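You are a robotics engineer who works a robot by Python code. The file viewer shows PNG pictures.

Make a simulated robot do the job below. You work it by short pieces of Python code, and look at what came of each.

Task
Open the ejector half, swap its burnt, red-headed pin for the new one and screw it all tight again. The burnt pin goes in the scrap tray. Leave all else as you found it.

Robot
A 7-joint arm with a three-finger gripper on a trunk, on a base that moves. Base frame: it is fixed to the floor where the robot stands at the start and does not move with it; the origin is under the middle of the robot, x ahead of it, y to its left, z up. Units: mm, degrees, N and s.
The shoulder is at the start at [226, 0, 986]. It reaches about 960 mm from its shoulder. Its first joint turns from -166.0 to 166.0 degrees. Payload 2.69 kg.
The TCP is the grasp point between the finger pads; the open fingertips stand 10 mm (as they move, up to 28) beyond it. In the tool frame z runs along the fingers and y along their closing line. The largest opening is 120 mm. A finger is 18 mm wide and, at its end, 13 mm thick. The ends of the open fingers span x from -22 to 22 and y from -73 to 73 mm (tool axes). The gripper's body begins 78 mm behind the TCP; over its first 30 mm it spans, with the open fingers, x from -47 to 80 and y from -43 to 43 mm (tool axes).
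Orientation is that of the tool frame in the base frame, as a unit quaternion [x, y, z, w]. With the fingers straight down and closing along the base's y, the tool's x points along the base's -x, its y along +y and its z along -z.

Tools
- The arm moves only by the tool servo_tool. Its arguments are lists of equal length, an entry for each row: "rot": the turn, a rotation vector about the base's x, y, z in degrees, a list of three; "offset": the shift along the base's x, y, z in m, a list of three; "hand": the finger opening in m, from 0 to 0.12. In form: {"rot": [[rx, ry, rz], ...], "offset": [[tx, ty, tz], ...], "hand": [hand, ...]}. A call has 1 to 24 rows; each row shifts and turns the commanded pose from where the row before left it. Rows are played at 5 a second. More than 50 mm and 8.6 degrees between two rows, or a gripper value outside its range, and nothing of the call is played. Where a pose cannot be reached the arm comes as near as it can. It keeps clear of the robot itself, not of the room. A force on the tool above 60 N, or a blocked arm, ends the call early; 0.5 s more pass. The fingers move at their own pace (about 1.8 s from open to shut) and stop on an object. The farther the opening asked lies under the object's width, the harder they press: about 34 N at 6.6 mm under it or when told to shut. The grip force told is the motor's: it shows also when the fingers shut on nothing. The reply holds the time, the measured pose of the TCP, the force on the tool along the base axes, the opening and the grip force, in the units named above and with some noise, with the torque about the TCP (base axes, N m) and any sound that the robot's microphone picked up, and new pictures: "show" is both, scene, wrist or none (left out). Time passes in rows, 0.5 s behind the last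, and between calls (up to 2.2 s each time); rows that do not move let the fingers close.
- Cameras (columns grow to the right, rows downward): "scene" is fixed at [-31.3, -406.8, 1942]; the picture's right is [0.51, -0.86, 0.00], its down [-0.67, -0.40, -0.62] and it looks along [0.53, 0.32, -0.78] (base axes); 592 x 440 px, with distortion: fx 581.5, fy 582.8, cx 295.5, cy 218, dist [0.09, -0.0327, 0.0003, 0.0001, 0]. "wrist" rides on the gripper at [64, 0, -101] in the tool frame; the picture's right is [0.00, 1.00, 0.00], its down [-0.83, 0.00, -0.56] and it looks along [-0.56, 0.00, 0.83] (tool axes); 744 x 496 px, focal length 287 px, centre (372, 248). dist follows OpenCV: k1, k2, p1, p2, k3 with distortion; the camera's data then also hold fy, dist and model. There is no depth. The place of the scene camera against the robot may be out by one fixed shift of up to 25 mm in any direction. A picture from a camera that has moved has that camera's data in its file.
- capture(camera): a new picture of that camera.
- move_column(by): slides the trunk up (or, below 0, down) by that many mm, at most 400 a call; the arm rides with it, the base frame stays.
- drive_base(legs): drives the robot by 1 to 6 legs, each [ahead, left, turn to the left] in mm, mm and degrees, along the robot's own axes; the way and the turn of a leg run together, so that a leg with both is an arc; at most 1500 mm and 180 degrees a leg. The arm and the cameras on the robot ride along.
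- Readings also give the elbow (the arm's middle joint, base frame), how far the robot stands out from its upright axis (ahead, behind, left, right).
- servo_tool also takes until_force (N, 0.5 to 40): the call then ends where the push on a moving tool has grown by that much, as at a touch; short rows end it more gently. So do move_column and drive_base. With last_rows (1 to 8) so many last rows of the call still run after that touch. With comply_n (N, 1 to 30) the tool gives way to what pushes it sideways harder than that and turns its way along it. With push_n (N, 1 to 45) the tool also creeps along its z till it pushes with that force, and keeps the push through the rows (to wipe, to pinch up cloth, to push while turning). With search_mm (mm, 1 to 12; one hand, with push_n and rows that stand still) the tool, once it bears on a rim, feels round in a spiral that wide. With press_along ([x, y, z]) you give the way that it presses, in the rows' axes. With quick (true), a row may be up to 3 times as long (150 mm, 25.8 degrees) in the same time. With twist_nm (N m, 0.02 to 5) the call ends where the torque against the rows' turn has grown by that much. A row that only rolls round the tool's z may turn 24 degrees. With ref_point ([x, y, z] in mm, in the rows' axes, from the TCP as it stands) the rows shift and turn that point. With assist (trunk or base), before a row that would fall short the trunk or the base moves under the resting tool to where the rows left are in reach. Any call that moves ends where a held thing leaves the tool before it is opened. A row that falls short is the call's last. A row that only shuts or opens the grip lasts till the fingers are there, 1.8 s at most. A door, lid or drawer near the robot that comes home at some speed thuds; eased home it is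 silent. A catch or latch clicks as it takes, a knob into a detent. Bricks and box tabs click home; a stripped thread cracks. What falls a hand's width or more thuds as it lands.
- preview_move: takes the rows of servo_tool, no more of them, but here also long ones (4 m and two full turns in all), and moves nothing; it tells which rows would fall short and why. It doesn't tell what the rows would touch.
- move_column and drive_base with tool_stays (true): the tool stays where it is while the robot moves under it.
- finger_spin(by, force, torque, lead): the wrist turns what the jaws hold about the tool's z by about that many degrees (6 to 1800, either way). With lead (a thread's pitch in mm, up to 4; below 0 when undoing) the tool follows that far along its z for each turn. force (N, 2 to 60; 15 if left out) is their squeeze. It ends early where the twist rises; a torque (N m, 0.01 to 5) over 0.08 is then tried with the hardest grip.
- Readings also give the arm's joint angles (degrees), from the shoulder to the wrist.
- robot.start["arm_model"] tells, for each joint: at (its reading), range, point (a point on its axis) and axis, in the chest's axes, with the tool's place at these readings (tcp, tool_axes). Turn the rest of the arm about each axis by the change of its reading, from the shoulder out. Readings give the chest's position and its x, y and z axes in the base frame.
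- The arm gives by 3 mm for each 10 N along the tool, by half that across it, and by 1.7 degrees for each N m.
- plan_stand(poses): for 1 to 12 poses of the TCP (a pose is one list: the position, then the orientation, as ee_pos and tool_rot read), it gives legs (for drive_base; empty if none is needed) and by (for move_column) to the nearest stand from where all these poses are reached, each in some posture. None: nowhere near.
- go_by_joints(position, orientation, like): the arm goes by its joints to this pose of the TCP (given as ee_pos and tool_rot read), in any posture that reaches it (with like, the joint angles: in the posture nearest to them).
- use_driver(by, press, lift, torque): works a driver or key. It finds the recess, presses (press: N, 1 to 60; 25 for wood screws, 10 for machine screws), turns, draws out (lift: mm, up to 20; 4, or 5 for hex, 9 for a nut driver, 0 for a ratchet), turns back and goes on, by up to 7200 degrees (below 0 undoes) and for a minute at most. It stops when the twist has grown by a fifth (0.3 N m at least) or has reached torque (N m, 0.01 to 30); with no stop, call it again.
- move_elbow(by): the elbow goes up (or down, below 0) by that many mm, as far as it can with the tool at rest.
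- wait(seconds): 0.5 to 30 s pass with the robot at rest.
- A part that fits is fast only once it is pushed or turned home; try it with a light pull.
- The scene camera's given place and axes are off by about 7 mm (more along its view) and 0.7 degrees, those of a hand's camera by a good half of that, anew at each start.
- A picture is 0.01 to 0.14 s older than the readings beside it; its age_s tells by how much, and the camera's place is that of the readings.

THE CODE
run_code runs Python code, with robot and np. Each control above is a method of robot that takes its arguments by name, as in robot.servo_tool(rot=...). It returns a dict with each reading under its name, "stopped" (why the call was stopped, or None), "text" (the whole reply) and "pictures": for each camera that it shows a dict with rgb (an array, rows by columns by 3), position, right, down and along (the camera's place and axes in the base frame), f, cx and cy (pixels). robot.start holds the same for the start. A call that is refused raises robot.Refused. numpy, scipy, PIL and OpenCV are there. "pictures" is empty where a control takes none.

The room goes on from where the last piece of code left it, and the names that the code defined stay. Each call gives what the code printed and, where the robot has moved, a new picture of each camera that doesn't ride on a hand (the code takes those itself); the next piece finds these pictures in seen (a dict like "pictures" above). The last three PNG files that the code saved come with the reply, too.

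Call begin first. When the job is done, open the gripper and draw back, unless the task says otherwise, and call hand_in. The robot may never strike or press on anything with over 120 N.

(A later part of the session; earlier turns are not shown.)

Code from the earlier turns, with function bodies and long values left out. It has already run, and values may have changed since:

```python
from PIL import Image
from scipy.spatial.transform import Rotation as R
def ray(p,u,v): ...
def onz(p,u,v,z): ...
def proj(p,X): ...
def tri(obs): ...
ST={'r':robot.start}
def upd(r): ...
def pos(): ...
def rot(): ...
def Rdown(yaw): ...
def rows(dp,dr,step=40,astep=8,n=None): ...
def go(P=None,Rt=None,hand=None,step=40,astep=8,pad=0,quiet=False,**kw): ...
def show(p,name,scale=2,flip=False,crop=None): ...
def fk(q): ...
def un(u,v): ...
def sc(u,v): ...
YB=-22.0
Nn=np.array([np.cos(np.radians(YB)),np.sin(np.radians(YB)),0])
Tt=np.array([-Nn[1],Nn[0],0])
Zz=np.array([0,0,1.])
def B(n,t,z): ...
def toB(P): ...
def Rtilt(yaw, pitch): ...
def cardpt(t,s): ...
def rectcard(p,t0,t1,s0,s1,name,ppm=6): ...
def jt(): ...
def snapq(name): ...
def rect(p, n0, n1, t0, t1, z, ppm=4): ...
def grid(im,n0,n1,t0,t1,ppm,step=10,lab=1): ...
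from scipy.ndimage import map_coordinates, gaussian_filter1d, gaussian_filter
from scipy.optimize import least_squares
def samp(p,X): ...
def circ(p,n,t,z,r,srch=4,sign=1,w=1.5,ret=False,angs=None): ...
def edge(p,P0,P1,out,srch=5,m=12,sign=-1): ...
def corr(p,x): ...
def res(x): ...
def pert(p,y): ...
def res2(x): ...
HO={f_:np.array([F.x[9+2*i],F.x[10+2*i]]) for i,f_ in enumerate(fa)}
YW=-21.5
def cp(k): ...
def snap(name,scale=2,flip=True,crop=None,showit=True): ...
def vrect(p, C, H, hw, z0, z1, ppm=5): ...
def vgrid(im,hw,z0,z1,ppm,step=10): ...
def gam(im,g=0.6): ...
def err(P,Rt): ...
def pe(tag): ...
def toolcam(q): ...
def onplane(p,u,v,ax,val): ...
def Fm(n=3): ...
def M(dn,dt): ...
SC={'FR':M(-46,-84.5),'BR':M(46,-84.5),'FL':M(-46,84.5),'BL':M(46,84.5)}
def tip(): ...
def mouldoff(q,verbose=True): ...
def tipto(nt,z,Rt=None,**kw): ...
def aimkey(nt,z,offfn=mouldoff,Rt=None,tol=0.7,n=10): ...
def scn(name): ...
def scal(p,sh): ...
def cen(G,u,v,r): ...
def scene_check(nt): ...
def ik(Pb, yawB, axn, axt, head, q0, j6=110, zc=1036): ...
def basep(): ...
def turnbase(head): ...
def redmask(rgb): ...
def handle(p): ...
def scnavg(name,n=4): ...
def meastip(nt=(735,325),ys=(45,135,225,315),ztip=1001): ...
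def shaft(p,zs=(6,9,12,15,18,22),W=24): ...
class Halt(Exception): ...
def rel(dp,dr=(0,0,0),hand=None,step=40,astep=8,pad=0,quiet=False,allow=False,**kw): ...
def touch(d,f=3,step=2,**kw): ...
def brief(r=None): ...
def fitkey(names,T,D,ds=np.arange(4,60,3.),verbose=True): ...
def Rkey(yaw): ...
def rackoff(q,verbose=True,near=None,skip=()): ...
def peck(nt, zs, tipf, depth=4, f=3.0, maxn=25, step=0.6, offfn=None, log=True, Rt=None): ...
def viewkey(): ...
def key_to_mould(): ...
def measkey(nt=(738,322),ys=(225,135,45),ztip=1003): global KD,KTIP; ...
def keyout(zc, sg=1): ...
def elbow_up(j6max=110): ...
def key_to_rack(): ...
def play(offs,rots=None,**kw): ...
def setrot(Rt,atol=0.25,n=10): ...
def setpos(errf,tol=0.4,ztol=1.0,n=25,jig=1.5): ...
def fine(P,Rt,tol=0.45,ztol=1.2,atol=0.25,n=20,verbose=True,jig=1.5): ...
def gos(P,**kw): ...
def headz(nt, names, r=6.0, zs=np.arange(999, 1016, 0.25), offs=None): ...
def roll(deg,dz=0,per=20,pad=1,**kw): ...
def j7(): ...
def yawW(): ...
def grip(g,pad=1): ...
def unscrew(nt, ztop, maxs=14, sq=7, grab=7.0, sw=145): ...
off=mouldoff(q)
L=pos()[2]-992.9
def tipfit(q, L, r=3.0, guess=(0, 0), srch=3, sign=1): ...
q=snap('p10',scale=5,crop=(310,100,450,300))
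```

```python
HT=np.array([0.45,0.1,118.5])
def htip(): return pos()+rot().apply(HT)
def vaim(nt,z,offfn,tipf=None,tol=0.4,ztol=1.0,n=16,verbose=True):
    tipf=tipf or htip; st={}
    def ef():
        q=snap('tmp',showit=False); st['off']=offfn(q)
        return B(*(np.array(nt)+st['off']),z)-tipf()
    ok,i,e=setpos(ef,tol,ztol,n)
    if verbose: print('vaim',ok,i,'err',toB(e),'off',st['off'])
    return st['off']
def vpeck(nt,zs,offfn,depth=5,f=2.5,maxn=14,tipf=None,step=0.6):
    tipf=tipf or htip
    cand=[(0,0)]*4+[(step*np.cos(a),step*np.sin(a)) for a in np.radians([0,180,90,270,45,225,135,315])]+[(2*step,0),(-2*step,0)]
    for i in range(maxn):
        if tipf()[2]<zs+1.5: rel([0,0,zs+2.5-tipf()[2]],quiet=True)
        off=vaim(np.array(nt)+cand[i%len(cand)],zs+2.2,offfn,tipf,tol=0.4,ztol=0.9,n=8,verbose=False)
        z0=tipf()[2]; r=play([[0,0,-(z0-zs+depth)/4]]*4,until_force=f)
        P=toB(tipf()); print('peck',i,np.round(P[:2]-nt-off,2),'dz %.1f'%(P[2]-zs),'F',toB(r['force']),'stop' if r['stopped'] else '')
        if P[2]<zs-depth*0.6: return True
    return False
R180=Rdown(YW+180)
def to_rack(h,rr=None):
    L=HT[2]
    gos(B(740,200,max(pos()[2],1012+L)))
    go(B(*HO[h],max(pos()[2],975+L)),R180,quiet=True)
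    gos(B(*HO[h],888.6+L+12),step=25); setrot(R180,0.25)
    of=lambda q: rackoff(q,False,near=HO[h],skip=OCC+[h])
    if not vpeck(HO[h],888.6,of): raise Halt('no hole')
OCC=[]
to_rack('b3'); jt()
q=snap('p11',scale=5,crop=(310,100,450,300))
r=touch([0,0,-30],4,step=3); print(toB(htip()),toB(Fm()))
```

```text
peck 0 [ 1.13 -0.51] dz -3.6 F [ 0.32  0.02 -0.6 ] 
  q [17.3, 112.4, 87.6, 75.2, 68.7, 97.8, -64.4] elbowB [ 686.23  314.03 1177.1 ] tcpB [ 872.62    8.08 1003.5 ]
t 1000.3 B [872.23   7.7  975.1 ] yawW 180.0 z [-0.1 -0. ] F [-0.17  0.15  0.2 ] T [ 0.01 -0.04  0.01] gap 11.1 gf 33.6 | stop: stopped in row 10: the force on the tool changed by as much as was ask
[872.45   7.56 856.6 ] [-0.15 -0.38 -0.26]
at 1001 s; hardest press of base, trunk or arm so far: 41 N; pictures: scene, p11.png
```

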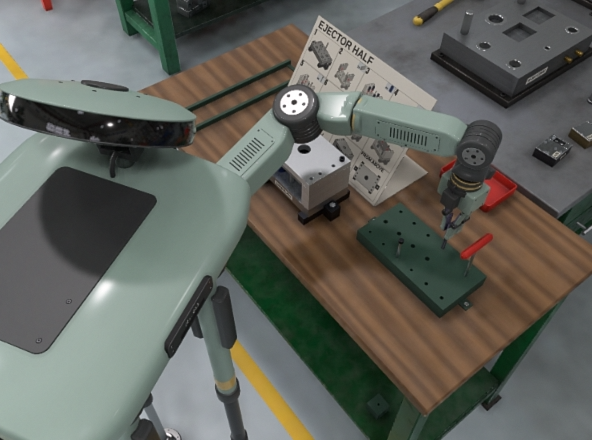

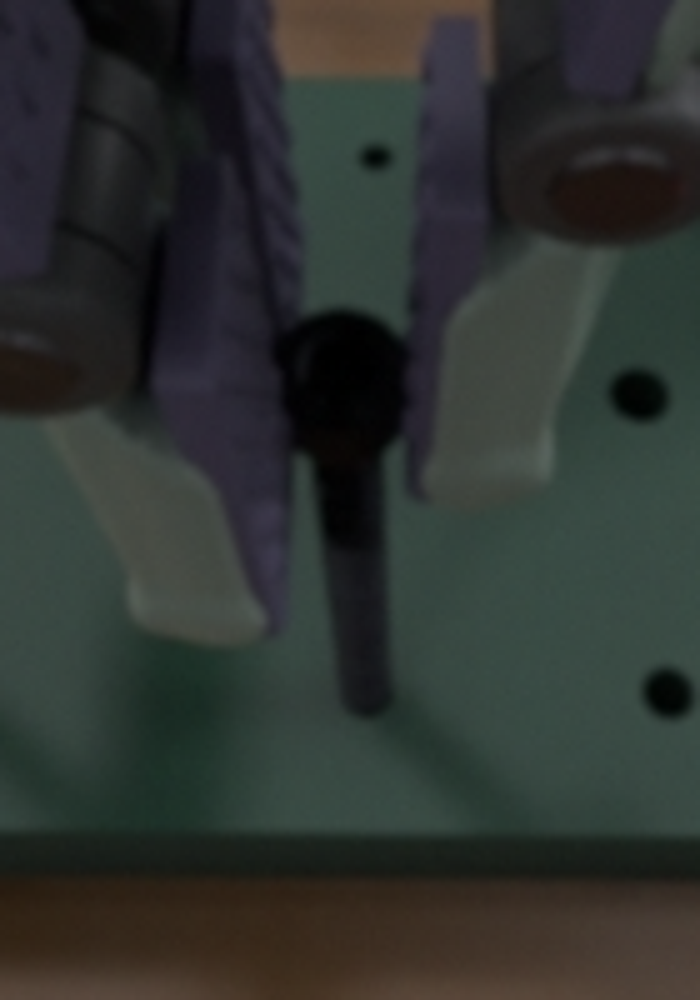

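```python
def release(up=30,g=22):
    grip(15); grip(g); rel([0,0,up],step=10,quiet=True,until_force=8)
release(); OCC.append('b3'); STORE={'FR':'b3'}
mo=lambda q: mouldoff(q,False)
def unscrew(nt,ztop,offfn,maxs=8,sq=7,grab=7.5,sw=145,zfloor=992.9,mins=0):
    nt=np.array(nt,float); tot=0
    for s in range(maxs):
        grip(20); roll(j7()-sw)
        setrot(Rdown(YW+yawW()),0.35,4)
        zt=max(ztop-grab,zfloor+1.6)+25.3
        vaim(nt,zt,offfn,pos,tol=0.55,ztol=0.7,n=10,verbose=False)
        grip(sq,2); F0=toB(Fm()); g0=ST['r']['finger_gap']
        if g0<10.5: raise Halt('no head')
        r=roll(2*sw,dz=2*sw/360); tot+=2*sw; ztop+=2*sw/360; F1=toB(r['force']); Tq=r['ft_torque'][2]
        if r['stopped']: brief(r); raise Halt('stop')
        if s<mins: print('stroke',s,'F0',F0,'F1',F1,'Tz',Tq); continue
        z0=pos()[2]; r=play([[0,0,1.5]]*3,until_force=3.5); dz=pos()[2]-z0
        print('stroke',s,'tot',tot,'F0',F0,'F1',F1,'Tz',Tq,'pull dz %.1f'%dz,'Fz',r['force'][2],'gap',r['finger_gap'],'held' if r['stopped'] else 'FREE?')
        if not r['stopped'] and r['finger_gap']>10.5 and r['force'][2]>-3:
            play([[0,0,-dz/2]]*2,until_force=3); return True,ztop
    return False,ztop
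def pullout(k):
    grip(20); roll(180-yawW()%360); setrot(R180,0.2)
    vaim(SC[k],1020.3,mo,pos,tol=0.35,ztol=0.6,n=20)
    grip(15); grip(0,3); print(toB(Fm()),ST['r']['finger_gap']); z0=pos()[2]
    r=rel([0,0,103],step=4,until_force=6,pad=1)
    return z0
def tipcheck(z0,ztip0=901.9,nt=(738,322)):
    global HT
    L=z0-ztip0
    gos(B(*nt,1006+L+8)); gos(B(*nt,1006+L),pad=2)
    q=snap('tipc',scale=5,crop=(310,100,450,300)); T,T1,r_,sd,s=tipfit(q,L,r=3.2); print('tip',T,T1,r_,sd,s); HT=T
def approach(k):
    gos(B(*toB(pos())[:2],1060)) if pos()[2]<1055 else None
    go(B(*SC[k],1060),R180,hand=20,quiet=True); gos(B(*SC[k],1036),pad=1)
    vaim(SC[k],1034,mo,pos,tol=1.0,n=4)
    r=rel([0,0,-12],step=4,until_force=5,quiet=True); jt()
approach('BR')
print(unscrew(SC['BR'],1002.7,mo,mins=1))
```

```text
vaim True 2 err [-1.09 -0.03  0.  ] off [-0.34  0.97]
  q [-29.0, 110.4, 71.7, 105.1, 65.0, 101.2, -51.9] elbowB [ 553.82  540.85 1173.2 ] tcpB [ 797.3   286.86 1021.9 ]
stroke 0 F0 [ 2.45 -2.35 -0.27] F1 [ 2.18 -1.92 -1.3 ] Tz 0.01
stroke 1 tot 580 F0 [-2.   -2.99 -0.16] F1 [ 1.96  1.55 -0.1 ] Tz -0.02 pull dz 0.0 Fz 1.0 gap 11.2 held
stroke 2 tot 870 F0 [-1.58 -2.61 -0.2 ] F1 [-0.37  0.39 -0.4 ] Tz -0.03 pull dz 4.2 Fz -1.1 gap 11.4 FREE?
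(True, 1005.1166666666667)
at 1049 s; hardest press of base, trunk or arm so far: 41 N; pictures: scene
```

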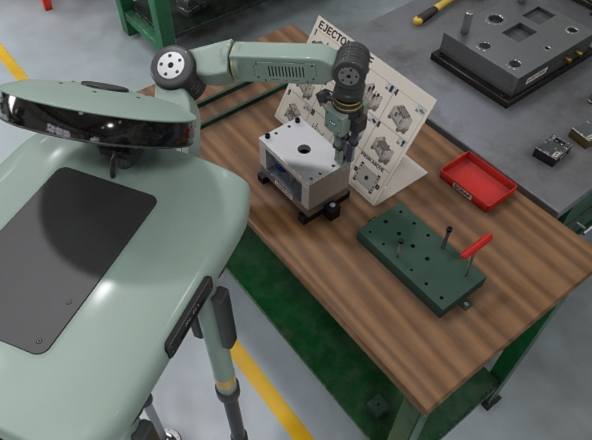

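```python
z0=pullout('BR'); tipcheck(z0)
to_rack('b2')
r=touch([0,0,-32],4,step=3); print(toB(htip()),toB(Fm()))
if htip()[2]>860: raise Halt('high')
release(); OCC.append('b2'); STORE['BR']='b2'
```

```text
vaim True 11 err [-0.22  0.35  0.3 ] off [-0.24  0.07]
[-0.02  0.71  0.17] 11.3
t 1064.2 B [ 796.2  286.1 1019.7] yawW 180.3 z [-0.1 -0. ] F [-1.02 -0.41  1.  ] T [-0.06  0.04 -0.01] gap 11.3 gf 34.0 | stop: stopped in row 2: the force on the tool changed by as much as was aske
Traceback (most recent call last):
  File "code65", line 2, in <module>
    z0=pullout('BR'); tipcheck(z0)
  File "code64", line 27, in pullout
    r=rel([0,0,103],step=4,until_force=6,pad=1)
  File "code43", line 8, in rel
    if r['stopped'] and not allow: raise Halt(r['stopped'])
                                   ^^^^^^^^^^^^^^^^^^^^^^^^
Halt: stopped in row 2: the force on the tool changed by as much as was asked; the commanded pose now lies on the row's line, as far along as the tool got
at 1064 s; hardest press of base, trunk or arm so far: 41 N; pictures: scene
```

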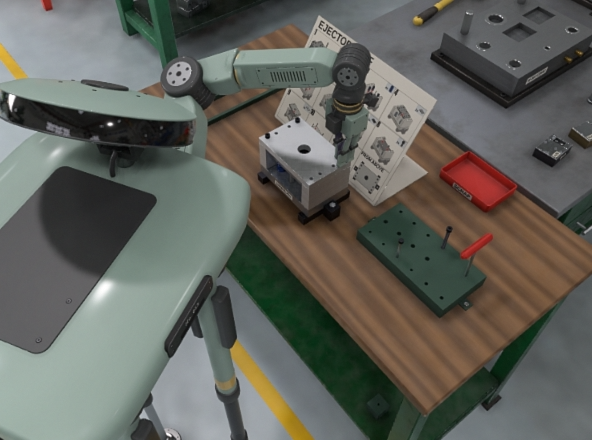

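```python
r=roll(90,dz=0.25); brief(r)
z0=pos()[2]; r=play([[0,0,2]]*4,until_force=5); brief(r)
q=snap('p12',scale=5,crop=(310,140,450,340))
```

```text
t 1066.4 B [ 797.33  286.77 1021.2 ] yawW 270.2 z [-0.2 -0.1] F [-1.82 -0.84 -0.4 ] T [0.01 0.01 0.01] gap 11.3 gf 34.2 | stop: 
t 1067.5 B [ 796.57  287.32 1029.4 ] yawW 270.2 z [-0.1 -0.1] F [ 0.11 -0.28  0.4 ] T [0.01 0.01 0.02] gap 11.3 gf 34.2 | stop:
at 1068 s; hardest press of base, trunk or arm so far: 41 N; pictures: scene, p12.png
```

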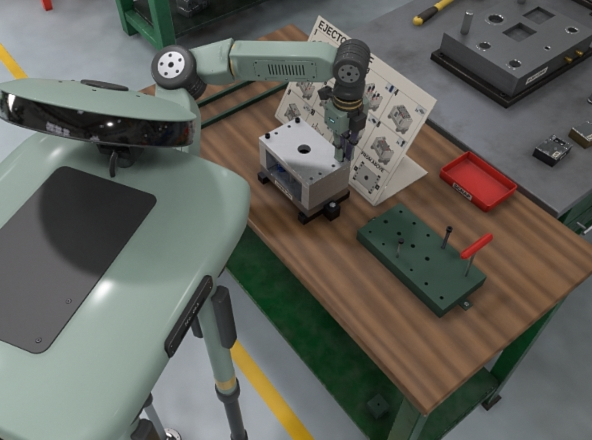

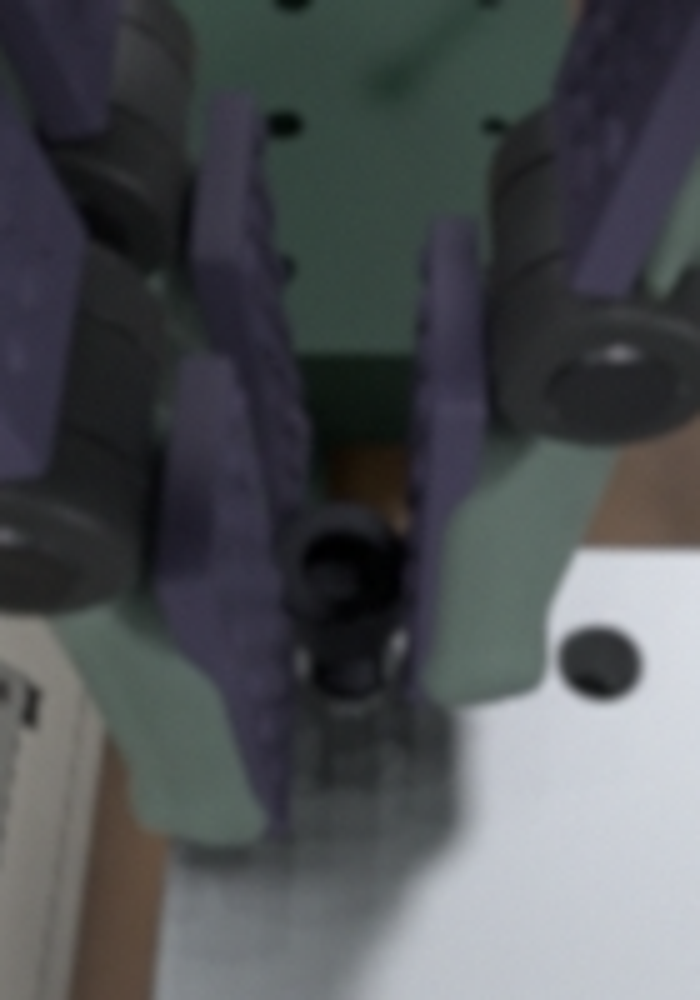

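```python
r=rel([0,0,93],step=4,until_force=6,pad=1)
roll(-90)
gos(B(738,322,1122),pad=1)
r=touch([0,0,-20],2.5,step=2); L=pos()[2]-992.9; print('L',L)
rel([0,0,12],pad=2,quiet=True)
q=snap('tipc',scale=5,crop=(310,100,450,300)); T,T1,r_,sd,s=tipfit(q,L,r=3.2); print('tip',T,T1,r_,sd,s); HT=T
to_rack('b2')
r=touch([0,0,-32],4,step=3); print(toB(htip()),toB(Fm()))
if htip()[2]>860: raise Halt('high')
release(); OCC.append('b2'); STORE['BR']='b2'
```

```text
t 1073.1 B [ 795.93  285.98 1121.5 ] yawW 270.2 z [-0.1  0.1] F [-0.32  1.06  0.2 ] T [-0.    0.01  0.01] gap 11.3 gf 33.7 | stop: 
   | mean force: [-0.35, 0.13, -0.65]
t 1077.6 B [ 737.96  321.88 1111.3 ] yawW 180.3 z [0. 0.] F [0.33 0.24 0.4 ] T [ 0.01 -0.02 -0.01] gap 11.3 gf 34.1 | stop: stopped in row 8: the force on the tool changed by as much as was aske
L 118.39999999999998
tip [ -0.74   0.58 118.4 ] [ -0.99   0.58 118.4 ] 3.397044547532241 0.06270976685335745 106.75532162051255
peck 0 [-1.77 -0.02] dz -4.6 F [ 1.01 -0.89 -0.5 ] 
t 1093.1 B [871.84  55.65 975.  ] yawW 179.7 z [-0.1 -0. ] F [0.05 0.67 0.5 ] T [-0.03 -0.    0.01] gap 11.3 gf 33.6 | stop: stopped in row 11: the force on the tool changed by as much as was ask
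[870.87  55.02 856.6 ] [ 0.26 -0.27 -0.66]
at 1097 s; hardest press of base, trunk or arm so far: 41 N; pictures: scene, tipc.png
```

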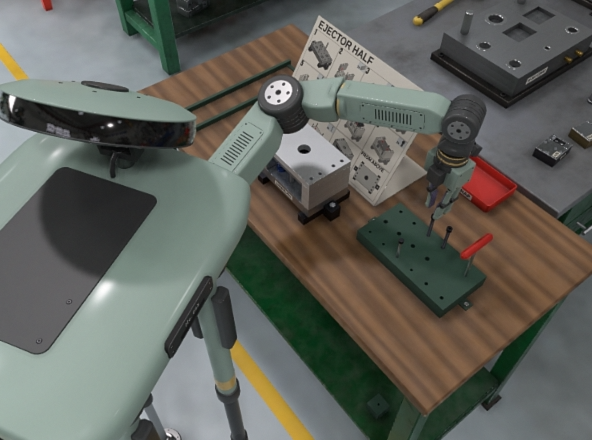

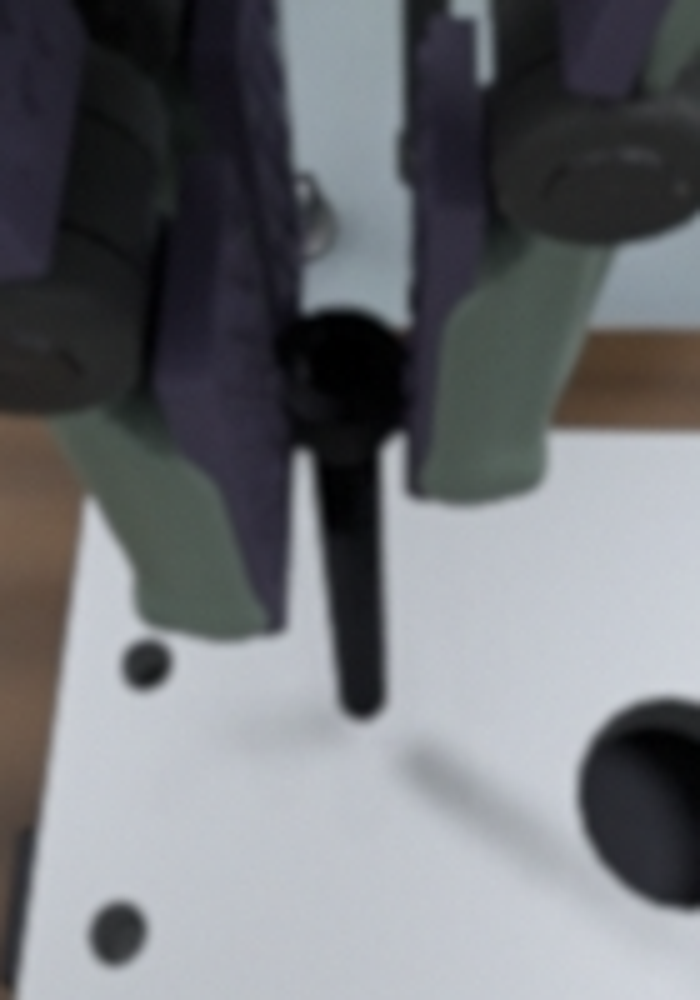

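```python
def pullout(k):
    grip(20); roll(180-yawW()%360); setrot(R180,0.2)
    vaim(SC[k],1020.3,mo,pos,tol=0.35,ztol=0.6,n=20)
    grip(15); grip(0,3); print(toB(Fm()),ST['r']['finger_gap']); z0=pos()[2]
    r=roll(70,dz=0.2)
    r=rel([0,0,20],step=4,until_force=6,quiet=True)
    roll(-70)
    r=rel([0,0,83],step=4,until_force=6,pad=1)
def tipcheck(nt=(738,322),r=3.2):
    global HT
    gos(B(*nt,1122),pad=1)
    touch([0,0,-20],2.5,step=2); L=pos()[2]-992.9
    rel([0,0,12],pad=2,quiet=True)
    q=snap('tipc',scale=5,crop=(310,100,450,300)); T,T1,r_,sd,s=tipfit(q,L,r=r); print('tip',T,T1,r_,sd,s); HT=T
def store(k,h):
    to_rack(h)
    r=touch([0,0,-32],4,step=3); print(toB(htip()),toB(Fm()))
    if htip()[2]>860: raise Halt('high')
    release(); OCC.append(h); STORE[k]=h
gos(B(820,150,1060)); turnbase(44)
approach('BL')
ok,_=unscrew(SC['BL'],1002.7,mo,mins=2); assert ok
pullout('BL'); tipcheck(); store('BL','b1')
```

```text
base [161.74 156.27  44.1 ]
  q [15.5, 116.9, 80.0, 83.3, 63.9, 102.2, -60.5] elbowB [ 621.55  432.21 1204.9 ] tcpB [ 821.4   148.19 1059.7 ]
vaim True 3 err [-0.01 -1.2   0.1 ] off [0.98 0.17]
  q [-23.3, 107.6, 73.3, 95.0, 70.6, 104.3, -33.6] elbowB [ 487.82  617.18 1154.6 ] tcpB [ 795.04  455.82 1019.8 ]
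stroke 0 F0 [ 0.33 -3.7   0.15] F1 [-2.86 -3.85 -0.9 ] Tz -0.01
stroke 1 F0 [ 0.24 -1.08 -0.29] F1 [-0.56 -0.22 -2.3 ] Tz -0.03
stroke 2 tot 870 F0 [ 1.18 -3.8   0.24] F1 [-1.66 -2.29  0.1 ] Tz 0.03 pull dz 4.0 Fz -0.3 gap 11.8 FREE?
vaim False 20 err [ 0.09  2.5  -1.5 ] off [0.02 1.95]
[-0.2   2.37 -0.21] 11.1
t 1182.6 B [ 794.66  456.75 1124.7 ] yawW 180.2 z [ 0.  -0.2] F [ 0.09 -0.5  -0.6 ] T [ 0.01 -0.01 -0.02] gap 11.1 gf 34.0 | stop: 
t 1186.1 B [ 738.03  321.7  1111.1 ] yawW 180.2 z [ 0.  -0.2] F [-0.33 -0.24 -0.3 ] T [ 0.01 -0.02 -0.02] gap 11.1 gf 34.3 | stop: stopped in row 8: the force on the tool changed by as much as was aske
tip [ -1.07  -0.38 118.2 ] [ -1.22  -0.36 118.2 ] 3.3191425390278733 0.06268541317682542 105.46425508675348
peck 0 [-0.81 -0.56] dz -1.6 F [ 0.04 -0.09 -0.6 ] stop
peck 1 [0.42 0.38] dz -4.4 F [-0.06 -0.13 -0.7 ] 
t 1210.5 B [873.95  99.   974.1 ] yawW 180.3 z [-0.1 -0. ] F [ 0.85  0.56 -0.5 ] T [ 0.   -0.01  0.03] gap 11.1 gf 33.5 | stop: stopped in row 11: the force on the tool changed by as much as was ask
[872.64  99.31 855.9 ] [-0.13  0.19 -0.68]
at 1215 s; hardest press of base, trunk or arm so far: 41 N; pictures: scene, tipc.png
```

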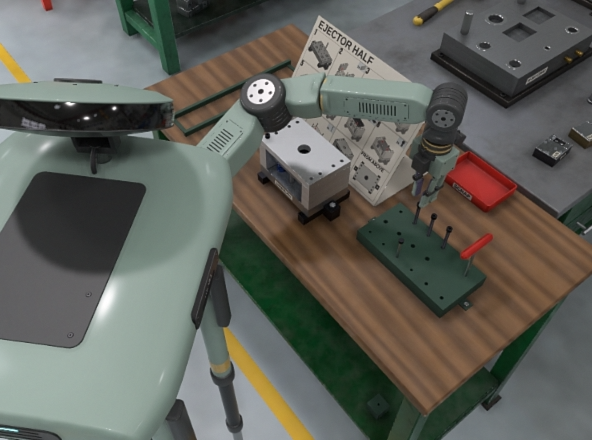

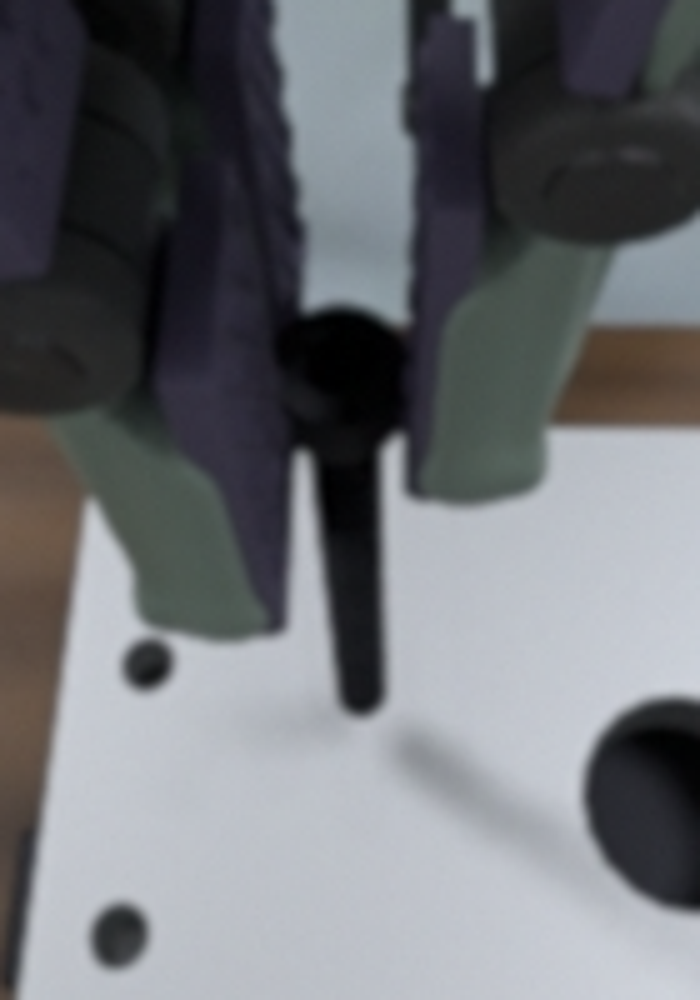

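```python
def setpos(errf,tol=0.4,ztol=1.0,n=25,jig=1.5):
    c=np.zeros(3);L=[]
    for i in range(2*n+1):
        e=errf(); k=1+0.7*i/n
        if np.linalg.norm(e[:2])<tol*k and abs(e[2])<ztol*(1+0.3*i/n): return True,i,e
        if i==2*n: break
        L.append(c+e); m=np.mean(L[-4:],0)-c; c+=m
        j=np.array([0,0,jig]) if np.linalg.norm(m)<1.2 else np.zeros(3)
        r=play([m+j,-j,[0,0,0]])
        if r['stopped']: brief(r); raise Halt('setpos')
    return False,i,e
approach('FL')
ok,_=unscrew(SC['FL'],1002.7,mo,mins=2); assert ok
pullout('FL'); tipcheck(); store('FL','b0')
```

```text
vaim True 1 err [-0.33 -0.75  0.4 ] off [-0.19  1.12]
  q [-36.5, 106.8, 66.5, 112.0, 65.0, 104.2, -38.6] elbowB [ 413.24  644.54 1153.6 ] tcpB [ 703.64  456.75 1020.7 ]
stroke 0 F0 [ 3.4  -2.55  0.14] F1 [ 1.55 -1.96 -1.1 ] Tz 0.0
stroke 1 F0 [ 1.62 -2.57  0.08] F1 [ 2.85 -2.52  0.1 ] Tz -0.03
stroke 2 tot 870 F0 [ 0.61 -4.45 -0.18] F1 [-2.07 -2.89  0.5 ] Tz 0.02 pull dz 5.2 Fz 0.3 gap 11.2 FREE?
vaim True 34 err [-0.5   0.21  0.3 ] off [-0.02  0.72]
[0.09 0.07 0.35] 11.0
t 1298.5 B [ 702.3   456.31 1123.3 ] yawW 180.1 z [0.3 0.1] F [-0.34  0.3  -0.3 ] T [0.01 0.01 0.  ] gap 11.0 gf 34.1 | stop: 
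t 1301.9 B [ 736.37  319.41 1112.8 ] yawW 179.9 z [0.3 0.2] F [ 0.43  0.28 -0.5 ] T [ 0.02 -0.01  0.04] gap 11.0 gf 33.9 | stop: stopped in row 8: the force on the tool changed by as much as was aske
tip [ -0.78  -1.44 119.9 ] [ -0.98  -1.43 119.9 ] 3.360803830557562 0.044220454602893804 100.57466397136268
peck 0 [-1.   -0.39] dz -1.7 F [-0.28  0.43 -0.5 ] stop
peck 1 [ 1.08 -0.18] dz -1.3 F [-0.22  0.56  0.4 ] stop
peck 2 [ 1.04 -0.98] dz -7.3 F [ 0.17  0.39 -1.  ] 
t 1324.2 B [873.58 142.1  977.1 ] yawW 180.1 z [-0.2  0.1] F [ 0.05  0.67 -0.5 ] T [ 0.04 -0.05  0.01] gap 11.0 gf 33.9 | stop: stopped in row 11: the force on the tool changed by as much as was ask
[872.27 143.67 857.21] [-0.25  0.11 -0.63]
at 1329 s; hardest press of base, trunk or arm so far: 41 N; pictures: scene, tipc.png
```

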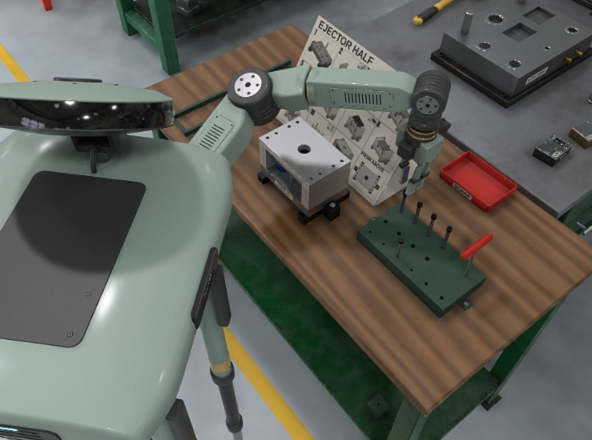

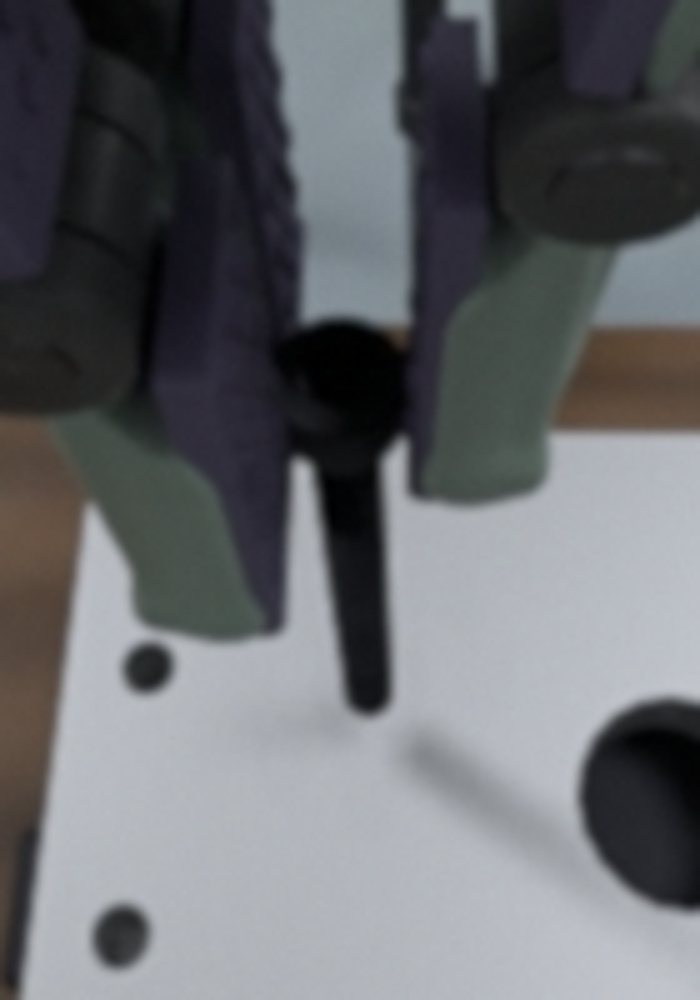

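```python
gos(B(820,170,1060)); go(B(750,370,1070),R180,hand=120,pad=3,quiet=True)
q=snap('top1',showit=False); off=mouldoff(q)
im=grid(gam(rect(q,675,825,260,480,992.9,6),1),675,825,260,480,6,10,2); Image.fromarray(im).save('all.png')
go(B(700,370,1060),Rdown(YW+90),quiet=True)
go(B(630,370,1030),Rtilt(YW+10,15),quiet=True); jt()
go(B(625,370,985),Rtilt(YW+0,30),pad=3,quiet=True); jt()
q=snap('fr1')
```

```text
mould offsets [[-0.29, 0.19], [-0.2, 0.41], [-0.38, 0.45], [-0.23, -0.28], [-0.31, -0.31]]
  q [-39.7, 103.6, 50.9, 136.7, 65.8, 99.9, 109.4] elbowB [ 393.6   654.18 1144.8 ] tcpB [ 630.02  372.   1030.2 ]
t 1338.1 B [627.67 371.15 999.  ] yawW 3.6 z [24.   1.3] F [-1.23  0.37  0.5 ] T [-0.    0.05  0.  ] gap 119.6 gf 0.1 | stop: 
   | out of reach, approached as far as the arm can: row 3 (row 3: joint 4 at its end (1 is at the shoulder); short by 15.0 mm and 6.0 degrees)
Traceback (most recent call last):
  File "code70", line 7, in <module>
    go(B(625,370,985),Rtilt(YW+0,30),pad=3,quiet=True); jt()
    ~~^^^^^^^^^^^^^^^^^^^^^^^^^^^^^^^^^^^^^^^^^^^^^^^^
  File "code3", line 24, in go
    return rel(dp,dr,step=step,astep=astep,pad=pad,quiet=quiet,**kw)
  File "code43", line 7, in rel
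    if 'out of reach' in r['text'] and not allow: brief(r); raise Halt('reach')
                                                            ^^^^^^^^^^^^^^^^^^^
Halt: reach
at 1338 s; hardest press of base, trunk or arm so far: 41 N; pictures: scene, all.png
```

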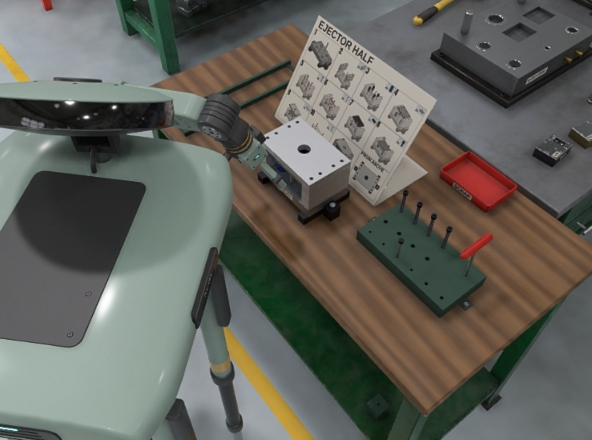

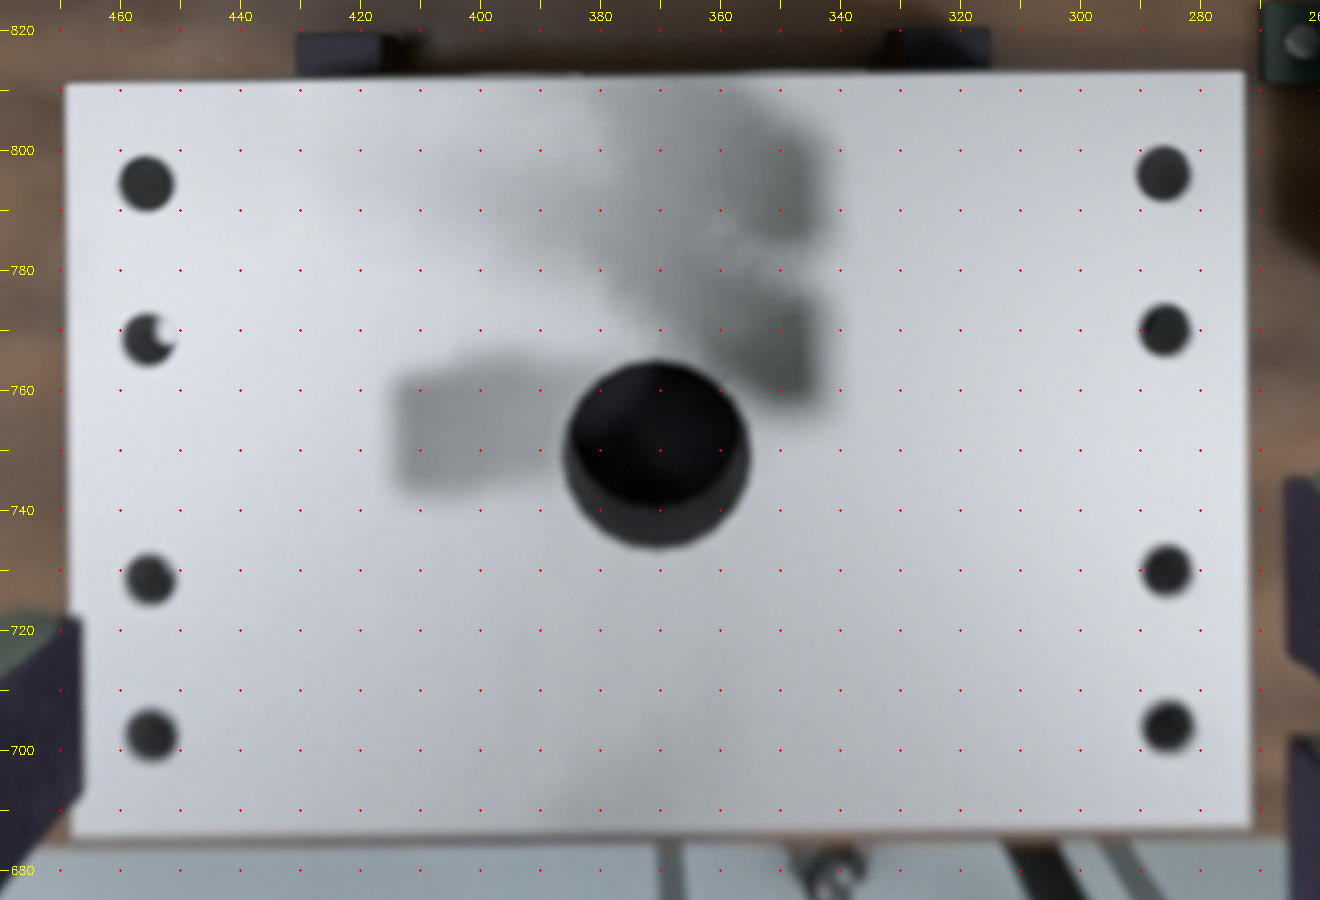

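```python
rel([0,0,3],pad=3,quiet=True,allow=True)
q=snap('fr1')
im=vgrid(gam(vrect(q,B(686.4,370.3,0),-R.from_euler('z',YW-YB,degrees=True).apply(Tt),110,850,1010,6)),110,850,1010,6,10); Image.fromarray(im).save('all.png')
```

```text
at 1339 s; hardest press of base, trunk or arm so far: 41 N; pictures: scene, fr1.png, all.png
```

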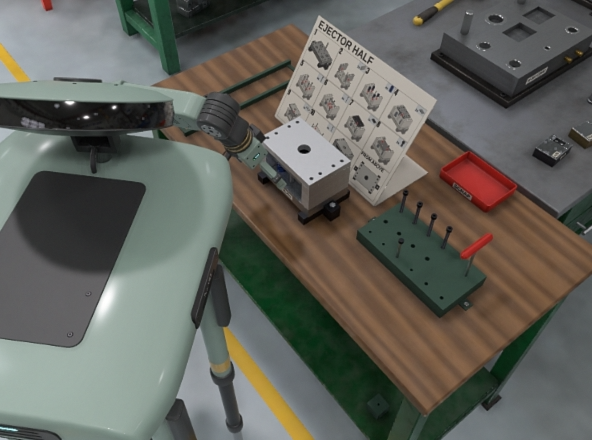

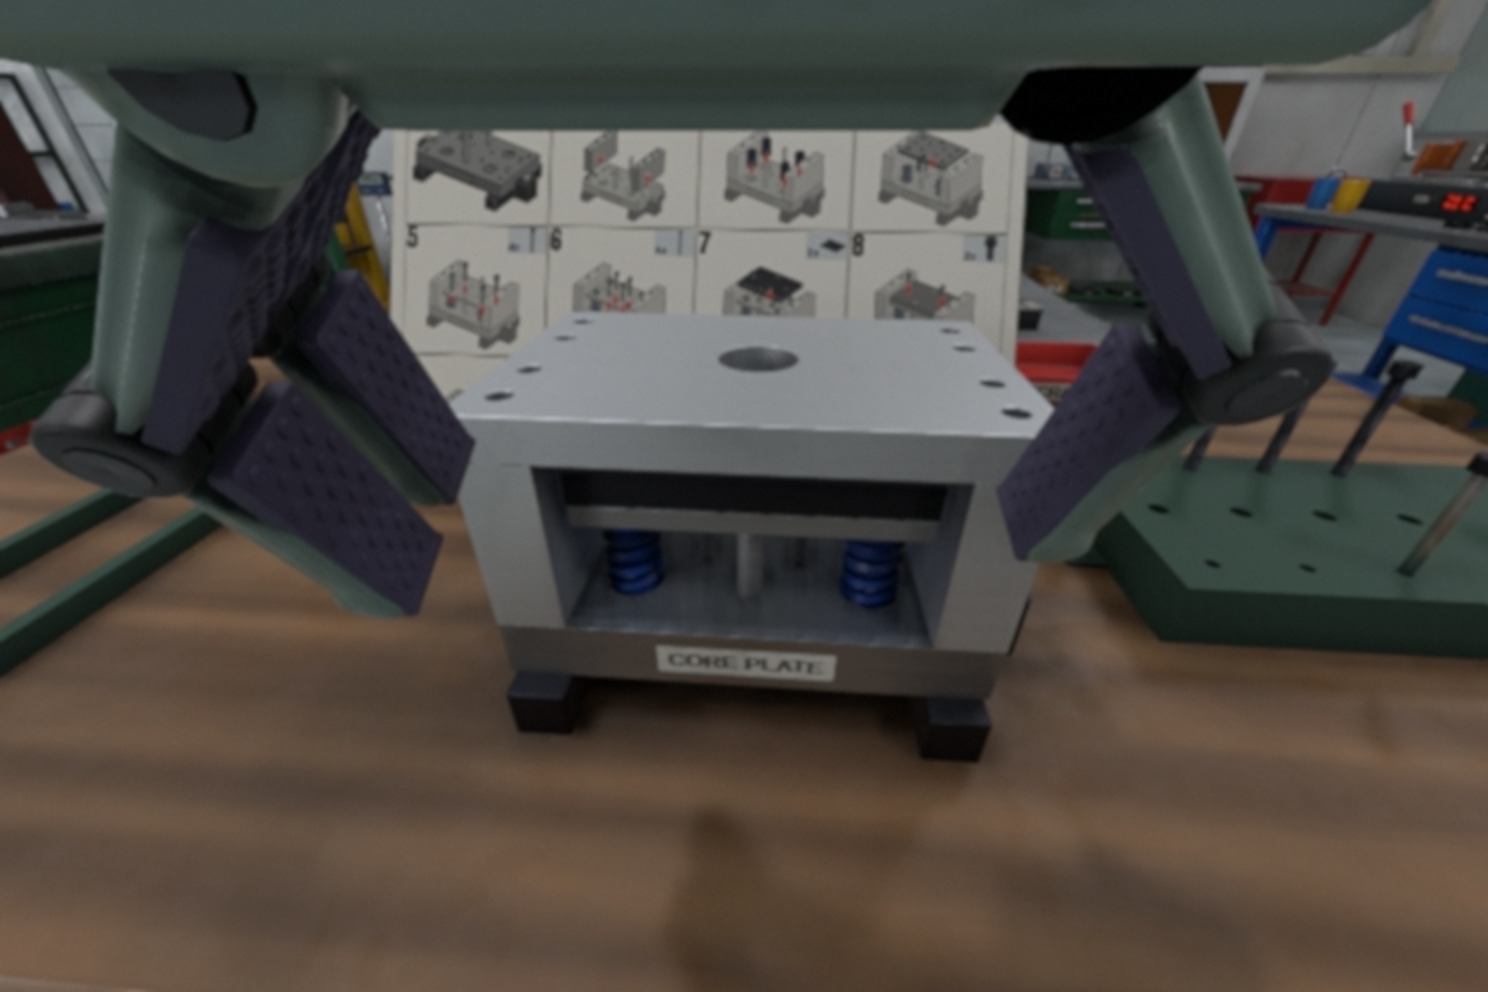

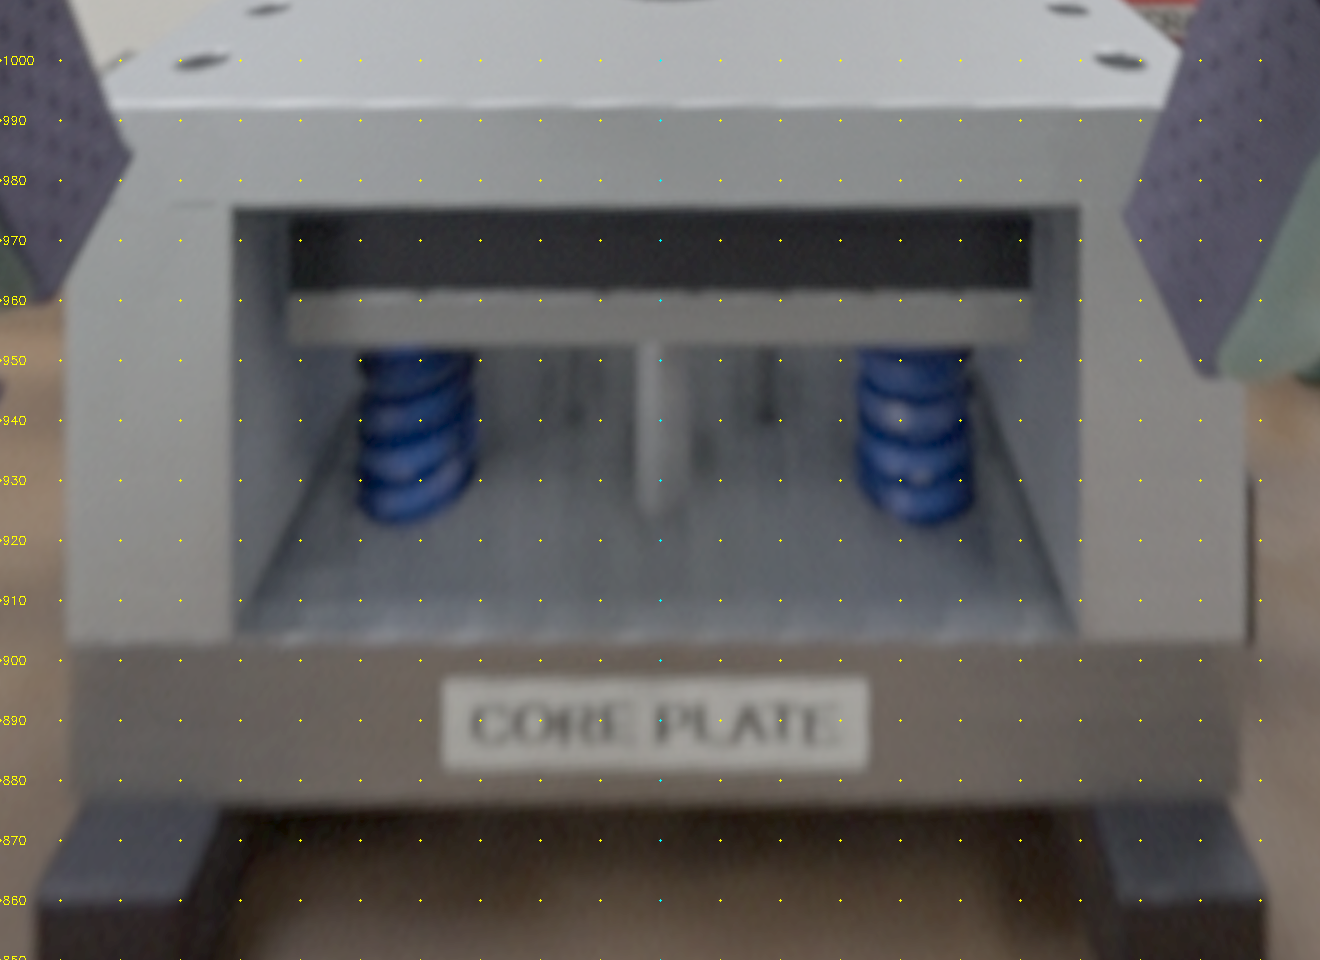

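```python
go(B(640,370,1050),Rtilt(YW+10,10),quiet=True)
go(B(700,450,1070),Rdown(YW+90),quiet=True)
go(B(740,740,1000),Rdown(YW+90),pad=3,quiet=True); jt(); qa=snap('ra',showit=False)
go(B(760,780,1000),Rdown(YW+180),pad=3,quiet=True); jt(); qb=snap('rb')
ims=[grid(gam(rect(q,580,960,680,880,870,3.2),0.7),580,960,680,880,3.2,10,2) for q in (qa,qb)]
Image.fromarray(np.hstack(ims)).save('all.png')
```

```text
q [-38.9, 105.3, 79.9, 71.0, 78.4, 104.3, 98.6] elbowB [ 403.46  652.99 1141.9 ] tcpB [740.54 739.67 999.3 ]
  q [-33.0, 108.3, 87.1, 56.8, 76.1, 102.0, 17.4] elbowB [ 437.87  642.3  1154.3 ] tcpB [ 758.43  780.55 1002.2 ]
at 1348 s; hardest press of base, trunk or arm so far: 41 N; pictures: scene, rb.png, all.png
```

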